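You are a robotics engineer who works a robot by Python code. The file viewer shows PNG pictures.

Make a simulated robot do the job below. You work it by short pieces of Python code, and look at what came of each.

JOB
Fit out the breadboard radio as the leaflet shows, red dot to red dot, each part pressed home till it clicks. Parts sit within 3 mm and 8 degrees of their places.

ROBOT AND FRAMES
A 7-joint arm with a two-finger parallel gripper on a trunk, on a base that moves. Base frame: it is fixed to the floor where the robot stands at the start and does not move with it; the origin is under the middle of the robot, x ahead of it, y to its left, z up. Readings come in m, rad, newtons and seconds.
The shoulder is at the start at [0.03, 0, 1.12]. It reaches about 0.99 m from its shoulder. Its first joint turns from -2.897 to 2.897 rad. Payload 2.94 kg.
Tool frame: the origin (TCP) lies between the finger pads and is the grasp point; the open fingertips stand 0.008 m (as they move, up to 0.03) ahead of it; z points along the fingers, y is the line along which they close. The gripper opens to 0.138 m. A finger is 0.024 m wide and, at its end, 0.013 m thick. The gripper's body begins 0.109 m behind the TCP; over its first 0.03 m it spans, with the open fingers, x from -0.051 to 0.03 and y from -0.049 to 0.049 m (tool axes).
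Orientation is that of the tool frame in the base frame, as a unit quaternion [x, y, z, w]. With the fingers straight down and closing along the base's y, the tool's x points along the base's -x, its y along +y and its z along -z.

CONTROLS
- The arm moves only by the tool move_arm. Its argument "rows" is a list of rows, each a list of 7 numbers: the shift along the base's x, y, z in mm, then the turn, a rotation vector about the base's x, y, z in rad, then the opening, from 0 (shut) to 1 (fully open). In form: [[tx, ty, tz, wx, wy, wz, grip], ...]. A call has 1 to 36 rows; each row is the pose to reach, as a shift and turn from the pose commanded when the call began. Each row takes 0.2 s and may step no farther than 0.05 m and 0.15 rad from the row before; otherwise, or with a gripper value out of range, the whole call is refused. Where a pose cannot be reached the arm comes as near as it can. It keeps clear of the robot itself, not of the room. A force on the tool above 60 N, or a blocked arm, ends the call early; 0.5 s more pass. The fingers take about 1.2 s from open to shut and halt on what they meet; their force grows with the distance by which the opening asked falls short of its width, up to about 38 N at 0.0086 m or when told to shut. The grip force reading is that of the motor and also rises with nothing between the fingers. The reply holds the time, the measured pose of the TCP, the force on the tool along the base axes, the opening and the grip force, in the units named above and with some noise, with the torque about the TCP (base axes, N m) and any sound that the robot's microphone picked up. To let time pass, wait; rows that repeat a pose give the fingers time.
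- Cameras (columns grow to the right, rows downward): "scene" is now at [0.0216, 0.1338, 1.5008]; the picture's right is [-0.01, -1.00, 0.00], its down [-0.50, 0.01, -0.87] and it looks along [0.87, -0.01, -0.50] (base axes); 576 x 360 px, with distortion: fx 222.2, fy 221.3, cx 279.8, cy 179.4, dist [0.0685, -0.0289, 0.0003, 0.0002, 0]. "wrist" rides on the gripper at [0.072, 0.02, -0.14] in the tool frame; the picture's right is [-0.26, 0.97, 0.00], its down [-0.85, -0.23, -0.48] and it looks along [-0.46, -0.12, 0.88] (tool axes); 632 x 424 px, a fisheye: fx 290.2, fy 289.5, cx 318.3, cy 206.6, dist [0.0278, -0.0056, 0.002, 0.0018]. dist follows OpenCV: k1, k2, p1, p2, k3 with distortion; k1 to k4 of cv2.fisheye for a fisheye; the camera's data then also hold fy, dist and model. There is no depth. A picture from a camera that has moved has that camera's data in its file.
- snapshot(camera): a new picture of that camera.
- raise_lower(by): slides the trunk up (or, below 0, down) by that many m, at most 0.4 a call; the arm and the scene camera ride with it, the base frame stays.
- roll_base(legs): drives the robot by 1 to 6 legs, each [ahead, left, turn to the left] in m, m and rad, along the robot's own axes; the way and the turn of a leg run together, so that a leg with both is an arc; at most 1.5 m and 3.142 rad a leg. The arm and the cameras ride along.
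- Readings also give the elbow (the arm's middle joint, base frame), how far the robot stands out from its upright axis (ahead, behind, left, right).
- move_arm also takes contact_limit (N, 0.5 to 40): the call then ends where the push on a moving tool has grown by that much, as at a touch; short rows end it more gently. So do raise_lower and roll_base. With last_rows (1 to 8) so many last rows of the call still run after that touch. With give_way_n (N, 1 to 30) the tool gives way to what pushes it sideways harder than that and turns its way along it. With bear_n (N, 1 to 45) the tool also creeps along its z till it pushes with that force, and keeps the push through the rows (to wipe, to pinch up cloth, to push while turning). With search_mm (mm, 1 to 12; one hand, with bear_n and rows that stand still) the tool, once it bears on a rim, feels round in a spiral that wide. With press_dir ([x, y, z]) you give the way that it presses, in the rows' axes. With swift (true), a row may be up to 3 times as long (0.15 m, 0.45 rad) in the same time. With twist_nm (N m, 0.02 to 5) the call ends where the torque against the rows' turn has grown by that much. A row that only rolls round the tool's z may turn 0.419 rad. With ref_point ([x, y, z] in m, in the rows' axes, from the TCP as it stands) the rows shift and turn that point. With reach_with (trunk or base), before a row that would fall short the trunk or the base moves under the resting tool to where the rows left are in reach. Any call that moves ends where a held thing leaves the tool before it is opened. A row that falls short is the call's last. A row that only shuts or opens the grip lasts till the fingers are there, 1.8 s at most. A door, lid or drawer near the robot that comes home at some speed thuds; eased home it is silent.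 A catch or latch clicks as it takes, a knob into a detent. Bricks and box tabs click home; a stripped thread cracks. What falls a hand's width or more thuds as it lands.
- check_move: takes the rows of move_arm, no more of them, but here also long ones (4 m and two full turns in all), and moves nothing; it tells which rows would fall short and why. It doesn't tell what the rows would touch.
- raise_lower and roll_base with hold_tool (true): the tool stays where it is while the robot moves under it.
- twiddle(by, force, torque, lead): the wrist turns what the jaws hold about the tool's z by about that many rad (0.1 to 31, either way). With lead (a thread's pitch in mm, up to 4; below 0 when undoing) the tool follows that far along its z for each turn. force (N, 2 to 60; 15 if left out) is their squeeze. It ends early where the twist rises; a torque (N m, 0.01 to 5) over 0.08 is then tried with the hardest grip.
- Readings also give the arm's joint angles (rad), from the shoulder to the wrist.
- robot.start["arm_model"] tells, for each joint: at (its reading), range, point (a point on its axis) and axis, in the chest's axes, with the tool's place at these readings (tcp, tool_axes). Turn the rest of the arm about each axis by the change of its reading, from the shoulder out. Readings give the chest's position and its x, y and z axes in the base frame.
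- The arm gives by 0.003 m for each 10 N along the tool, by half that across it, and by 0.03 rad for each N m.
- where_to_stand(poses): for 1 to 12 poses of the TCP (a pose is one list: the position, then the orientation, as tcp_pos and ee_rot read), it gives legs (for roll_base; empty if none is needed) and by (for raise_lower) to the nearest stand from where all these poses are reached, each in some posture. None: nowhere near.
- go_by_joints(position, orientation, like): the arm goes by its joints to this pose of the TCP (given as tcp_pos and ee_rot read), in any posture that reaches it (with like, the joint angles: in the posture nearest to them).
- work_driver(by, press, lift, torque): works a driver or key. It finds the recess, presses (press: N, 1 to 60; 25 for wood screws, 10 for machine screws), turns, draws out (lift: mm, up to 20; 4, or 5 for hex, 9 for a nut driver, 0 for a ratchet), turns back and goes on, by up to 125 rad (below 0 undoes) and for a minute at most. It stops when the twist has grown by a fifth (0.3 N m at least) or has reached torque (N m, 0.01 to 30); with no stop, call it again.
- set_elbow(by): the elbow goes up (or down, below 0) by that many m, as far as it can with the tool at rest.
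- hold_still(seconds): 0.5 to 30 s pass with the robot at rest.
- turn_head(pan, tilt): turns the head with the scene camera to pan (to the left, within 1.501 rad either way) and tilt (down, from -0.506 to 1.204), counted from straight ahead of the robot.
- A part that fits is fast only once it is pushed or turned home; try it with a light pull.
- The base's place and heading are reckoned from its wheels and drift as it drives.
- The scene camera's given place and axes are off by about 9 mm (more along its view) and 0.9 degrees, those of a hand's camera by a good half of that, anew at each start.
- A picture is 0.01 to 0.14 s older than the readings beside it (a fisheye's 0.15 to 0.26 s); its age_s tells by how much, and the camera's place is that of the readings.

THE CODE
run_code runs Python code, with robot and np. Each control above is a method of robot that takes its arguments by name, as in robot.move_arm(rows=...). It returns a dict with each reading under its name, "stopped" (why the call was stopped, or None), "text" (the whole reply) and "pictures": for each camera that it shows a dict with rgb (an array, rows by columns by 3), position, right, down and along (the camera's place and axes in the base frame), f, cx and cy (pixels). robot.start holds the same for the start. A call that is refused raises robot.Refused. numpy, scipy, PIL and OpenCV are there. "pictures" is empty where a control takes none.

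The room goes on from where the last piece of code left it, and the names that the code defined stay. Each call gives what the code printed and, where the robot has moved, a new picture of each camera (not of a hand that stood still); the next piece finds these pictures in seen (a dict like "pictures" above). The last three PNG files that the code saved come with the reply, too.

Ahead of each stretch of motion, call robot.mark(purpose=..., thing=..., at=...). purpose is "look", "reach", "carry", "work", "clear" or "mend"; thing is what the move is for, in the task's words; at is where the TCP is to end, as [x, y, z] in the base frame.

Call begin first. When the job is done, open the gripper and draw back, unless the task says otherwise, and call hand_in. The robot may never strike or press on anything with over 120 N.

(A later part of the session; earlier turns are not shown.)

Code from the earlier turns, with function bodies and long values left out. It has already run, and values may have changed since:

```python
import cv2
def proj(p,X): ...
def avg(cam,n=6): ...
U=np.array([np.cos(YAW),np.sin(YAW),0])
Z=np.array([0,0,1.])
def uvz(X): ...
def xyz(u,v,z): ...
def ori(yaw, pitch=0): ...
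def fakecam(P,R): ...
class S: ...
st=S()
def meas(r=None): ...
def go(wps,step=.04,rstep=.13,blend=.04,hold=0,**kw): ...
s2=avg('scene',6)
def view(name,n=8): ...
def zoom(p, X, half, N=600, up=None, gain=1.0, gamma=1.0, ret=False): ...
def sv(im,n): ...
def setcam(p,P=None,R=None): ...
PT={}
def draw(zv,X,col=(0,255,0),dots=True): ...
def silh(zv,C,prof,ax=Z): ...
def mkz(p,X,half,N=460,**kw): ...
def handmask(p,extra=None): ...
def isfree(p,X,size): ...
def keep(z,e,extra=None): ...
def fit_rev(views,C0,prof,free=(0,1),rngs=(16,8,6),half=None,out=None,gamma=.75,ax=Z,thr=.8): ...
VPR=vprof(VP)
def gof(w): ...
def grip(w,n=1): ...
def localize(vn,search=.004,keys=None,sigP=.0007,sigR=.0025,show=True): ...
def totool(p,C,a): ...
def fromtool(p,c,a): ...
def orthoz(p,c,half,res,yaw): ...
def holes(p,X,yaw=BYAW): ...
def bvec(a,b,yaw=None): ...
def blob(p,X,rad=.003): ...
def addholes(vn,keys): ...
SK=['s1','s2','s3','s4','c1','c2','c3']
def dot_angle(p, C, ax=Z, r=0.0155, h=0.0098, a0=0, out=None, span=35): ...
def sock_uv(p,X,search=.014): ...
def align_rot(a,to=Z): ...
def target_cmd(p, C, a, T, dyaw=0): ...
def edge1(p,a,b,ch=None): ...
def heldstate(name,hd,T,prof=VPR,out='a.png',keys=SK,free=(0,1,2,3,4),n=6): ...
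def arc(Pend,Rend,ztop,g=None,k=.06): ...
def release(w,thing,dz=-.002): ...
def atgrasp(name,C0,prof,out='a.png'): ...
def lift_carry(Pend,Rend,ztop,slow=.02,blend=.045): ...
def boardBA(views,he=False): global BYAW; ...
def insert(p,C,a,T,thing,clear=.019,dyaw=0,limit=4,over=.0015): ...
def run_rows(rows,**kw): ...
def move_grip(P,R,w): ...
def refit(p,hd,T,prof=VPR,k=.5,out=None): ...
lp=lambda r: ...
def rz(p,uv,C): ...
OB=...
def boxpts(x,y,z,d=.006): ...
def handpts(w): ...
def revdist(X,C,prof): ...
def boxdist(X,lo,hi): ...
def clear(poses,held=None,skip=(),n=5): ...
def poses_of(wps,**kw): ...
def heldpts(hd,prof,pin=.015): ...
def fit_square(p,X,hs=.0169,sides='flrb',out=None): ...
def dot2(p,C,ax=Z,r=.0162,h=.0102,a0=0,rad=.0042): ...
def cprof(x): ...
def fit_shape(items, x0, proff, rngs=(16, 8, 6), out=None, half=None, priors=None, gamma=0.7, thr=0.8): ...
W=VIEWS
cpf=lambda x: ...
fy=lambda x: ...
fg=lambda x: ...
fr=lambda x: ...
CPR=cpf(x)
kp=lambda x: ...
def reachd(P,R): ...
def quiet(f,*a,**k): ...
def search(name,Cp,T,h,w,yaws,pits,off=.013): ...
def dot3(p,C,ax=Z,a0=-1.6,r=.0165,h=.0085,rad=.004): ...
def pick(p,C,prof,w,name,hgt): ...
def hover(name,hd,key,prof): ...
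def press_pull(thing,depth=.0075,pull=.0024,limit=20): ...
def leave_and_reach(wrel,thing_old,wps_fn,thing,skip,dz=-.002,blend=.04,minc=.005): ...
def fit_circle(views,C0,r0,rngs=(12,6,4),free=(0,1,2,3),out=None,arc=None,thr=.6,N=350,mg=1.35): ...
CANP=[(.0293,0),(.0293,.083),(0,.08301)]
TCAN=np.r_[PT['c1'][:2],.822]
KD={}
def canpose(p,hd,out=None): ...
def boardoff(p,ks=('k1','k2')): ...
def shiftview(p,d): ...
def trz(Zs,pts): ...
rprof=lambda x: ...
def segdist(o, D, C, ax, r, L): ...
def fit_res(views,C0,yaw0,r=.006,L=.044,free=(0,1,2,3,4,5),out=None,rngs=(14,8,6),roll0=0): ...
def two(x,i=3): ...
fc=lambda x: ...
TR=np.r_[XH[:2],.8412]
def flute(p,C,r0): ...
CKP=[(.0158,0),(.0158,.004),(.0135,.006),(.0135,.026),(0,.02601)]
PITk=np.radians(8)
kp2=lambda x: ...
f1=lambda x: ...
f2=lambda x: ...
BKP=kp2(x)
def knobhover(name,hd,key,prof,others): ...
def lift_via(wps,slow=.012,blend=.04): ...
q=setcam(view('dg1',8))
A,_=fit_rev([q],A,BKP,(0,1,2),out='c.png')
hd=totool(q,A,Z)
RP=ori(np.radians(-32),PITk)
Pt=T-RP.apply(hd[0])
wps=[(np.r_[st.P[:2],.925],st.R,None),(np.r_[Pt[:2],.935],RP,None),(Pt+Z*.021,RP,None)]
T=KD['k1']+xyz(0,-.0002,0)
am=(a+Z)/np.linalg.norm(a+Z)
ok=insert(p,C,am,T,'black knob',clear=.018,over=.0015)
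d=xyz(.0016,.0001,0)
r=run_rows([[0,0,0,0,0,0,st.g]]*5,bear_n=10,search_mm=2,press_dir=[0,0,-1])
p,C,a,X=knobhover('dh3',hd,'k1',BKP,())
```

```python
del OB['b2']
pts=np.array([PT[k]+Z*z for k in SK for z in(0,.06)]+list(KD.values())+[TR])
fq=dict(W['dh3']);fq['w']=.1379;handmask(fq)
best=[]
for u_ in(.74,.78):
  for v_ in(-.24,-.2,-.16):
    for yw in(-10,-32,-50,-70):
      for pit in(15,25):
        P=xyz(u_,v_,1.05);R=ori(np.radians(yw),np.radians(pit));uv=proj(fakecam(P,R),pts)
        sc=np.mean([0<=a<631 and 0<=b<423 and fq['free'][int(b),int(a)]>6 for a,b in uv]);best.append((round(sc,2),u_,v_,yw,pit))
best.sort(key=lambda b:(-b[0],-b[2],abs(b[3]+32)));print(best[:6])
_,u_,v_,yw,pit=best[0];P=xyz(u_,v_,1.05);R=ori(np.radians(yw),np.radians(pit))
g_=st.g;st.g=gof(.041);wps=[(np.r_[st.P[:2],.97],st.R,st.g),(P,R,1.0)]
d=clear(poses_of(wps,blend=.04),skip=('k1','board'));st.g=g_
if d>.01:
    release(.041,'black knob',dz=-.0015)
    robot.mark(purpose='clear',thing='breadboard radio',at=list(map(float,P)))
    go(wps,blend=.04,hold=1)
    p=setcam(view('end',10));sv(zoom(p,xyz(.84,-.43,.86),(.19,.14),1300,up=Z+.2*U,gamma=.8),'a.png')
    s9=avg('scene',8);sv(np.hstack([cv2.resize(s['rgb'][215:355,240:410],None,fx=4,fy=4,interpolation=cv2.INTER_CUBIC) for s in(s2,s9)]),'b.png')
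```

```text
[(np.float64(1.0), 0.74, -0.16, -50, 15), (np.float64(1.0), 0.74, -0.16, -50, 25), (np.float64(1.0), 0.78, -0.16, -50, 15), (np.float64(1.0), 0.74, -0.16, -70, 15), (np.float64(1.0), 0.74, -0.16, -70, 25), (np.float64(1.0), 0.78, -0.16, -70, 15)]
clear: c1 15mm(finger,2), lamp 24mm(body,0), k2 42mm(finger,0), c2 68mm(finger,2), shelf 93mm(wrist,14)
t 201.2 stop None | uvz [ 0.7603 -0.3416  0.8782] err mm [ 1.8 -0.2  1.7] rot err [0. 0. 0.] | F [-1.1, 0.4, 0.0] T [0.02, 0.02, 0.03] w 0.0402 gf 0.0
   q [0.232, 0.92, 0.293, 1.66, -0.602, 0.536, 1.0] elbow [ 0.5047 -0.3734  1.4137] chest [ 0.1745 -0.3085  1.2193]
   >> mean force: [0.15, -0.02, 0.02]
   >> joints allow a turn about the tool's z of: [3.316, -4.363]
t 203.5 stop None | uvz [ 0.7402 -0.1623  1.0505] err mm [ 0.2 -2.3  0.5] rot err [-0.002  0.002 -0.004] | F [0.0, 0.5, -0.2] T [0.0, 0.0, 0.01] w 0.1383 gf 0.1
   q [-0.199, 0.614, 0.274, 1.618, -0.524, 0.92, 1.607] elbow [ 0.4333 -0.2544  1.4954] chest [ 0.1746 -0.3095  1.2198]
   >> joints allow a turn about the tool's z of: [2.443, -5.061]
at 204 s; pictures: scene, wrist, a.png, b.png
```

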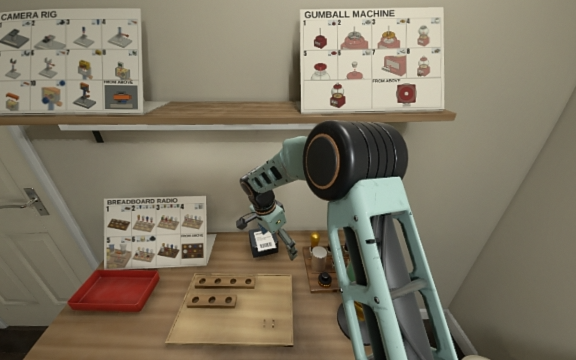

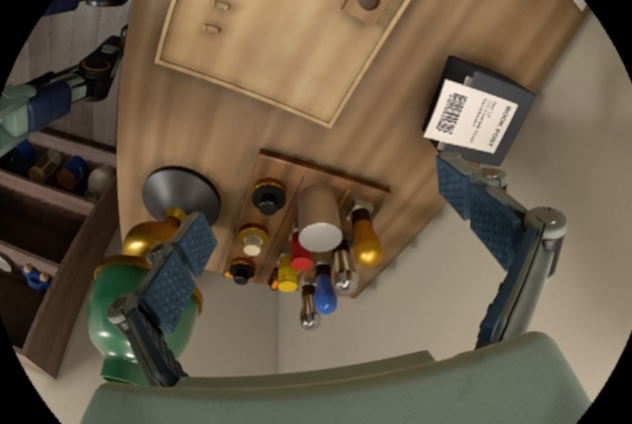

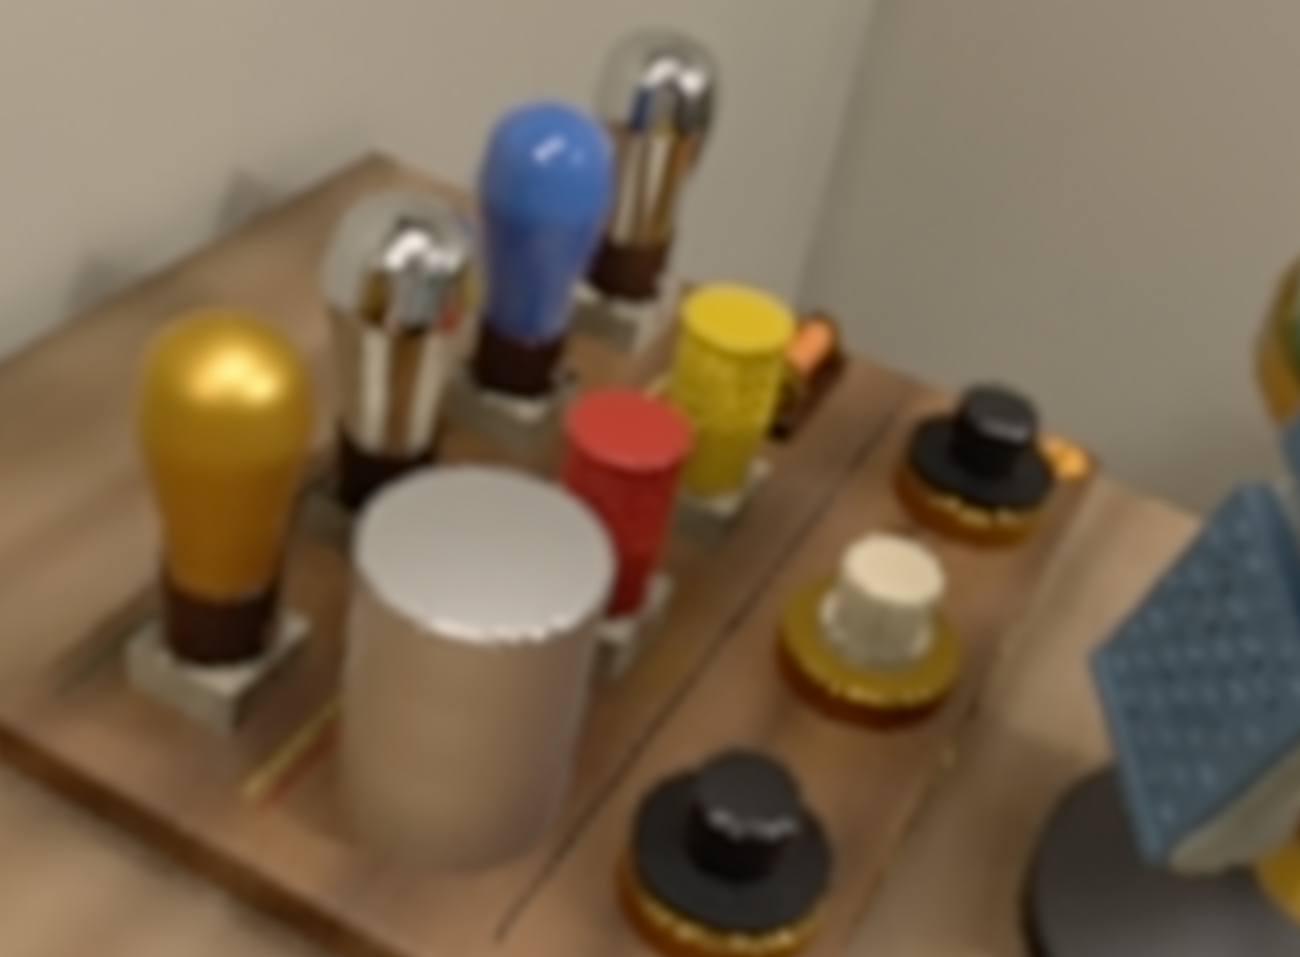

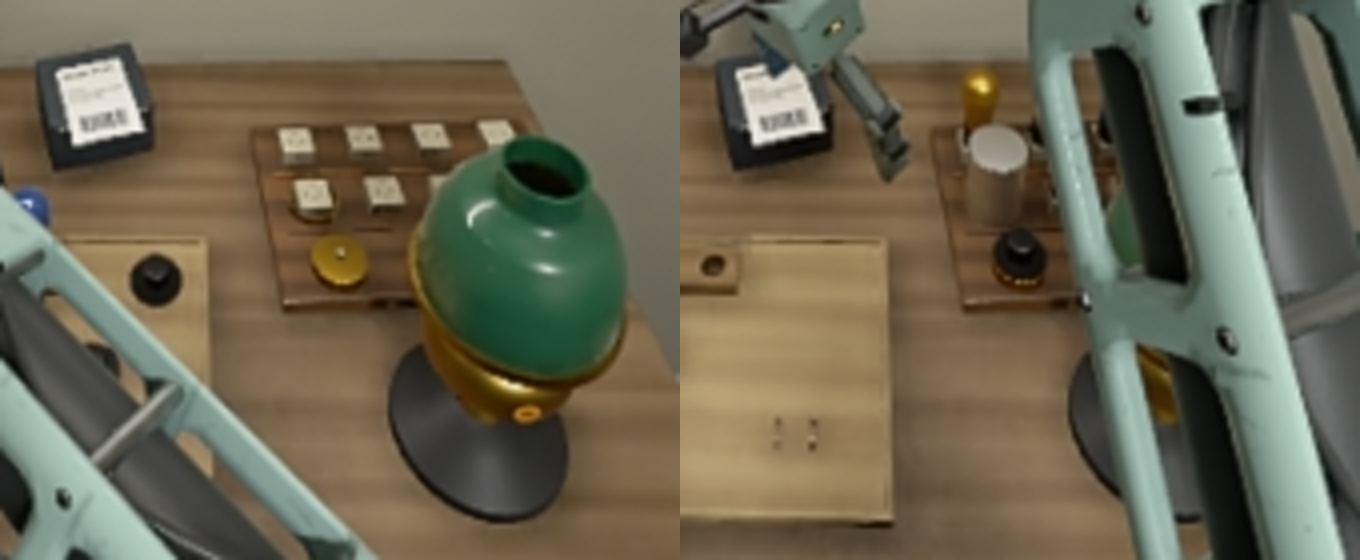

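```python
p=W['end'];D={}
for k,(C0,pr) in dict(gold=(PT['s1'],VPR),silver2=(PT['s2'],VPR),blue=(PT['s3'],VPR),silver4=(PT['s4'],VPR),can=(TCAN,CANP),red=(PT['c2'],CPR),yellow=(PT['c3'],CPR),k1=(KD['k1'],BKP),k2=(KD['k2'],CKP),k3=(KD['k3'],BKP)).items():
    C,_=quiet(fit_rev,[p],C0,pr,(0,1),rngs=(14,8,6))[0];D[k]=uvz(C-C0)[:2]*1000
m=np.median(list(D.values()),0);print('common',m)
for k in D: print(k,np.round(D[k]-m,1))
sv(np.hstack([zoom(W[v],PT[k]-U*.016+Z*.002,.02,200,up=Z,gamma=.6) for v,k in(('rh2','s1'),('yh2','s2'),('th2','s3'),('eh4','s4'),('nh2','c1'),('eh4','c2'),('eh4','c3'))]),'a.png')
```

```text
common [-0.2671  0.4846]
gold [-0.  -0.9]
silver2 [0.  0.2]
blue [-2.3  2. ]
silver4 [-1.   3.3]
can [-0.1 -0.2]
red [ 0.7 -0.6]
yellow [-0.1 -0.8]
k1 [ 0.8 -1.2]
k2 [0.6 0.7]
k3 [0.3 0.5]
at 204 s; pictures: a.png
```

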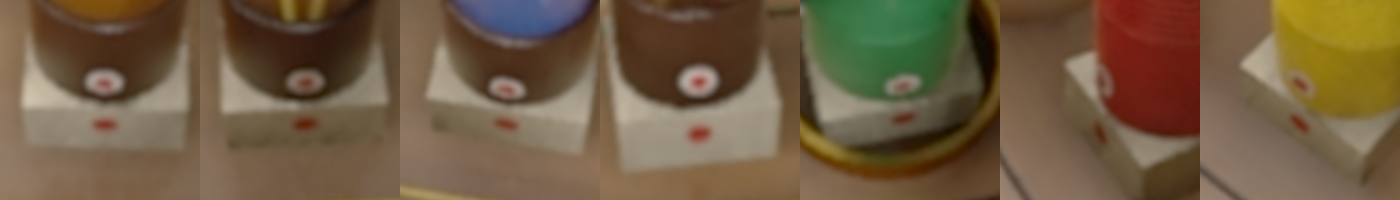

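```python
for v in('eh1','eh4','bh2','ch1','ch2'):
    for k in('s3','s4'):
        if (v,k)==('bh2','s3'): continue
        T,_=quiet(fit_square,W[v],PT[k],sides='fl' if v[0]!='e' else 'flr');(C,a),_=quiet(fit_rev,[W[v]],T,VPR,(0,1,3,4),rngs=(14,8,6))
        print(v,k,np.round(uvz(C-T)[:2]*1000,1),'tilt',round(np.degrees(np.arccos(a[2])),1))
```

```text
eh1 s3 [ 9.5 12.6] tilt 11.5
eh1 s4 [-2.1  0.3] tilt 10.9
eh4 s3 [3.9 4.1] tilt 5.4
eh4 s4 [-1.4  0.9] tilt 8.0
bh2 s4 [-0.2  0.2] tilt 0.1
ch1 s3 [ 0.3 -0.5] tilt 3.2
ch1 s4 [ 0.3 -1.3] tilt 3.0
ch2 s3 [-0.3 -0.3] tilt 0.1
ch2 s4 [ 2.  -0.5] tilt 1.1
at 204 s; pictures: none, as the robot has not moved
```

```python
ims=[]
for v,k in(('eh4','s3'),('eh4','s4'),('bh3','s4'),('ch3','s3'),('ch3','s4'),('th2','s3'),('end','s3'),('end','s4')):
    z=mkz(W[v],PT[k]+Z*.045,.06,350,gamma=.7,up=Z)
    for q in silh(z,PT[k],VPR)[::3]: z['rgb'][int(q[1]),int(q[0])]=(0,255,0)
    draw(z,[PT[k]+bvec(a*.017,b*.017) for a in(-1,1) for b in(-1,1)],(255,0,0));ims.append(z['rgb'])
sv(np.vstack([np.hstack(ims[:4]),np.hstack(ims[4:])]),'a.png')
```

```text
at 204 s; pictures: a.png
```

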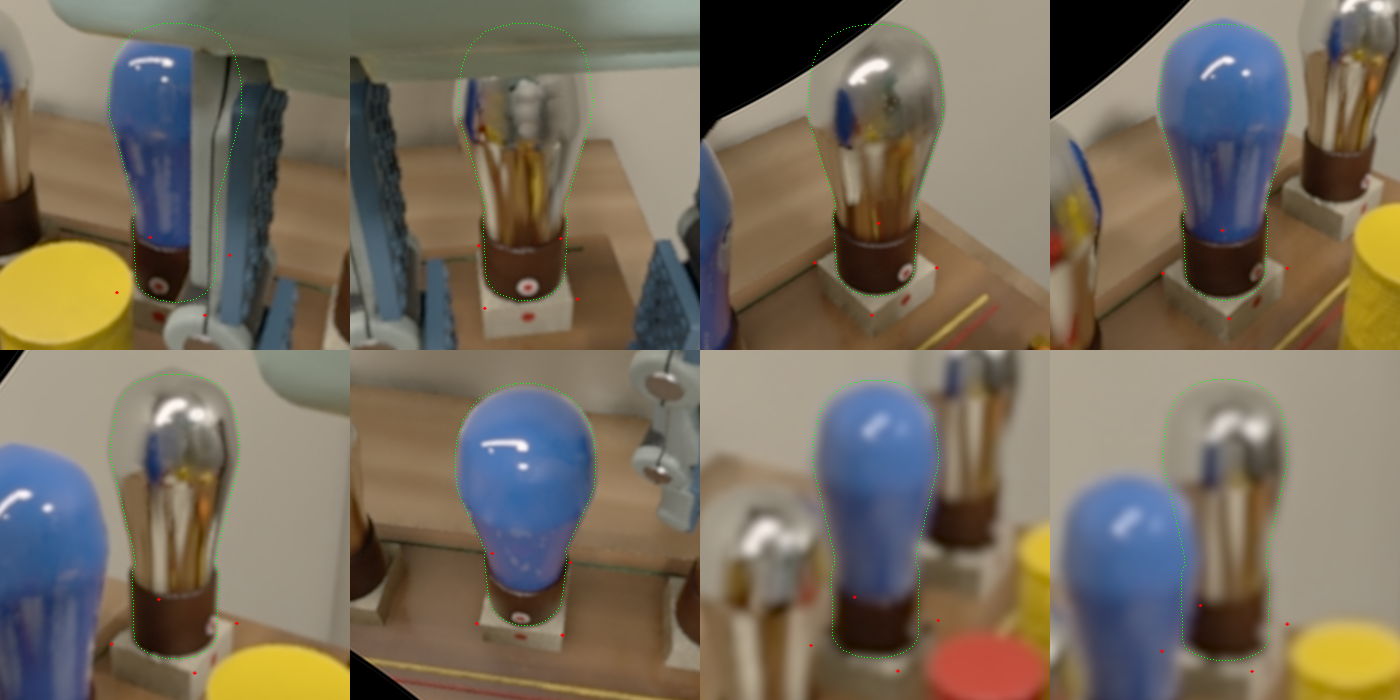

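Request:
hand_in()

```text
Handed in.
```

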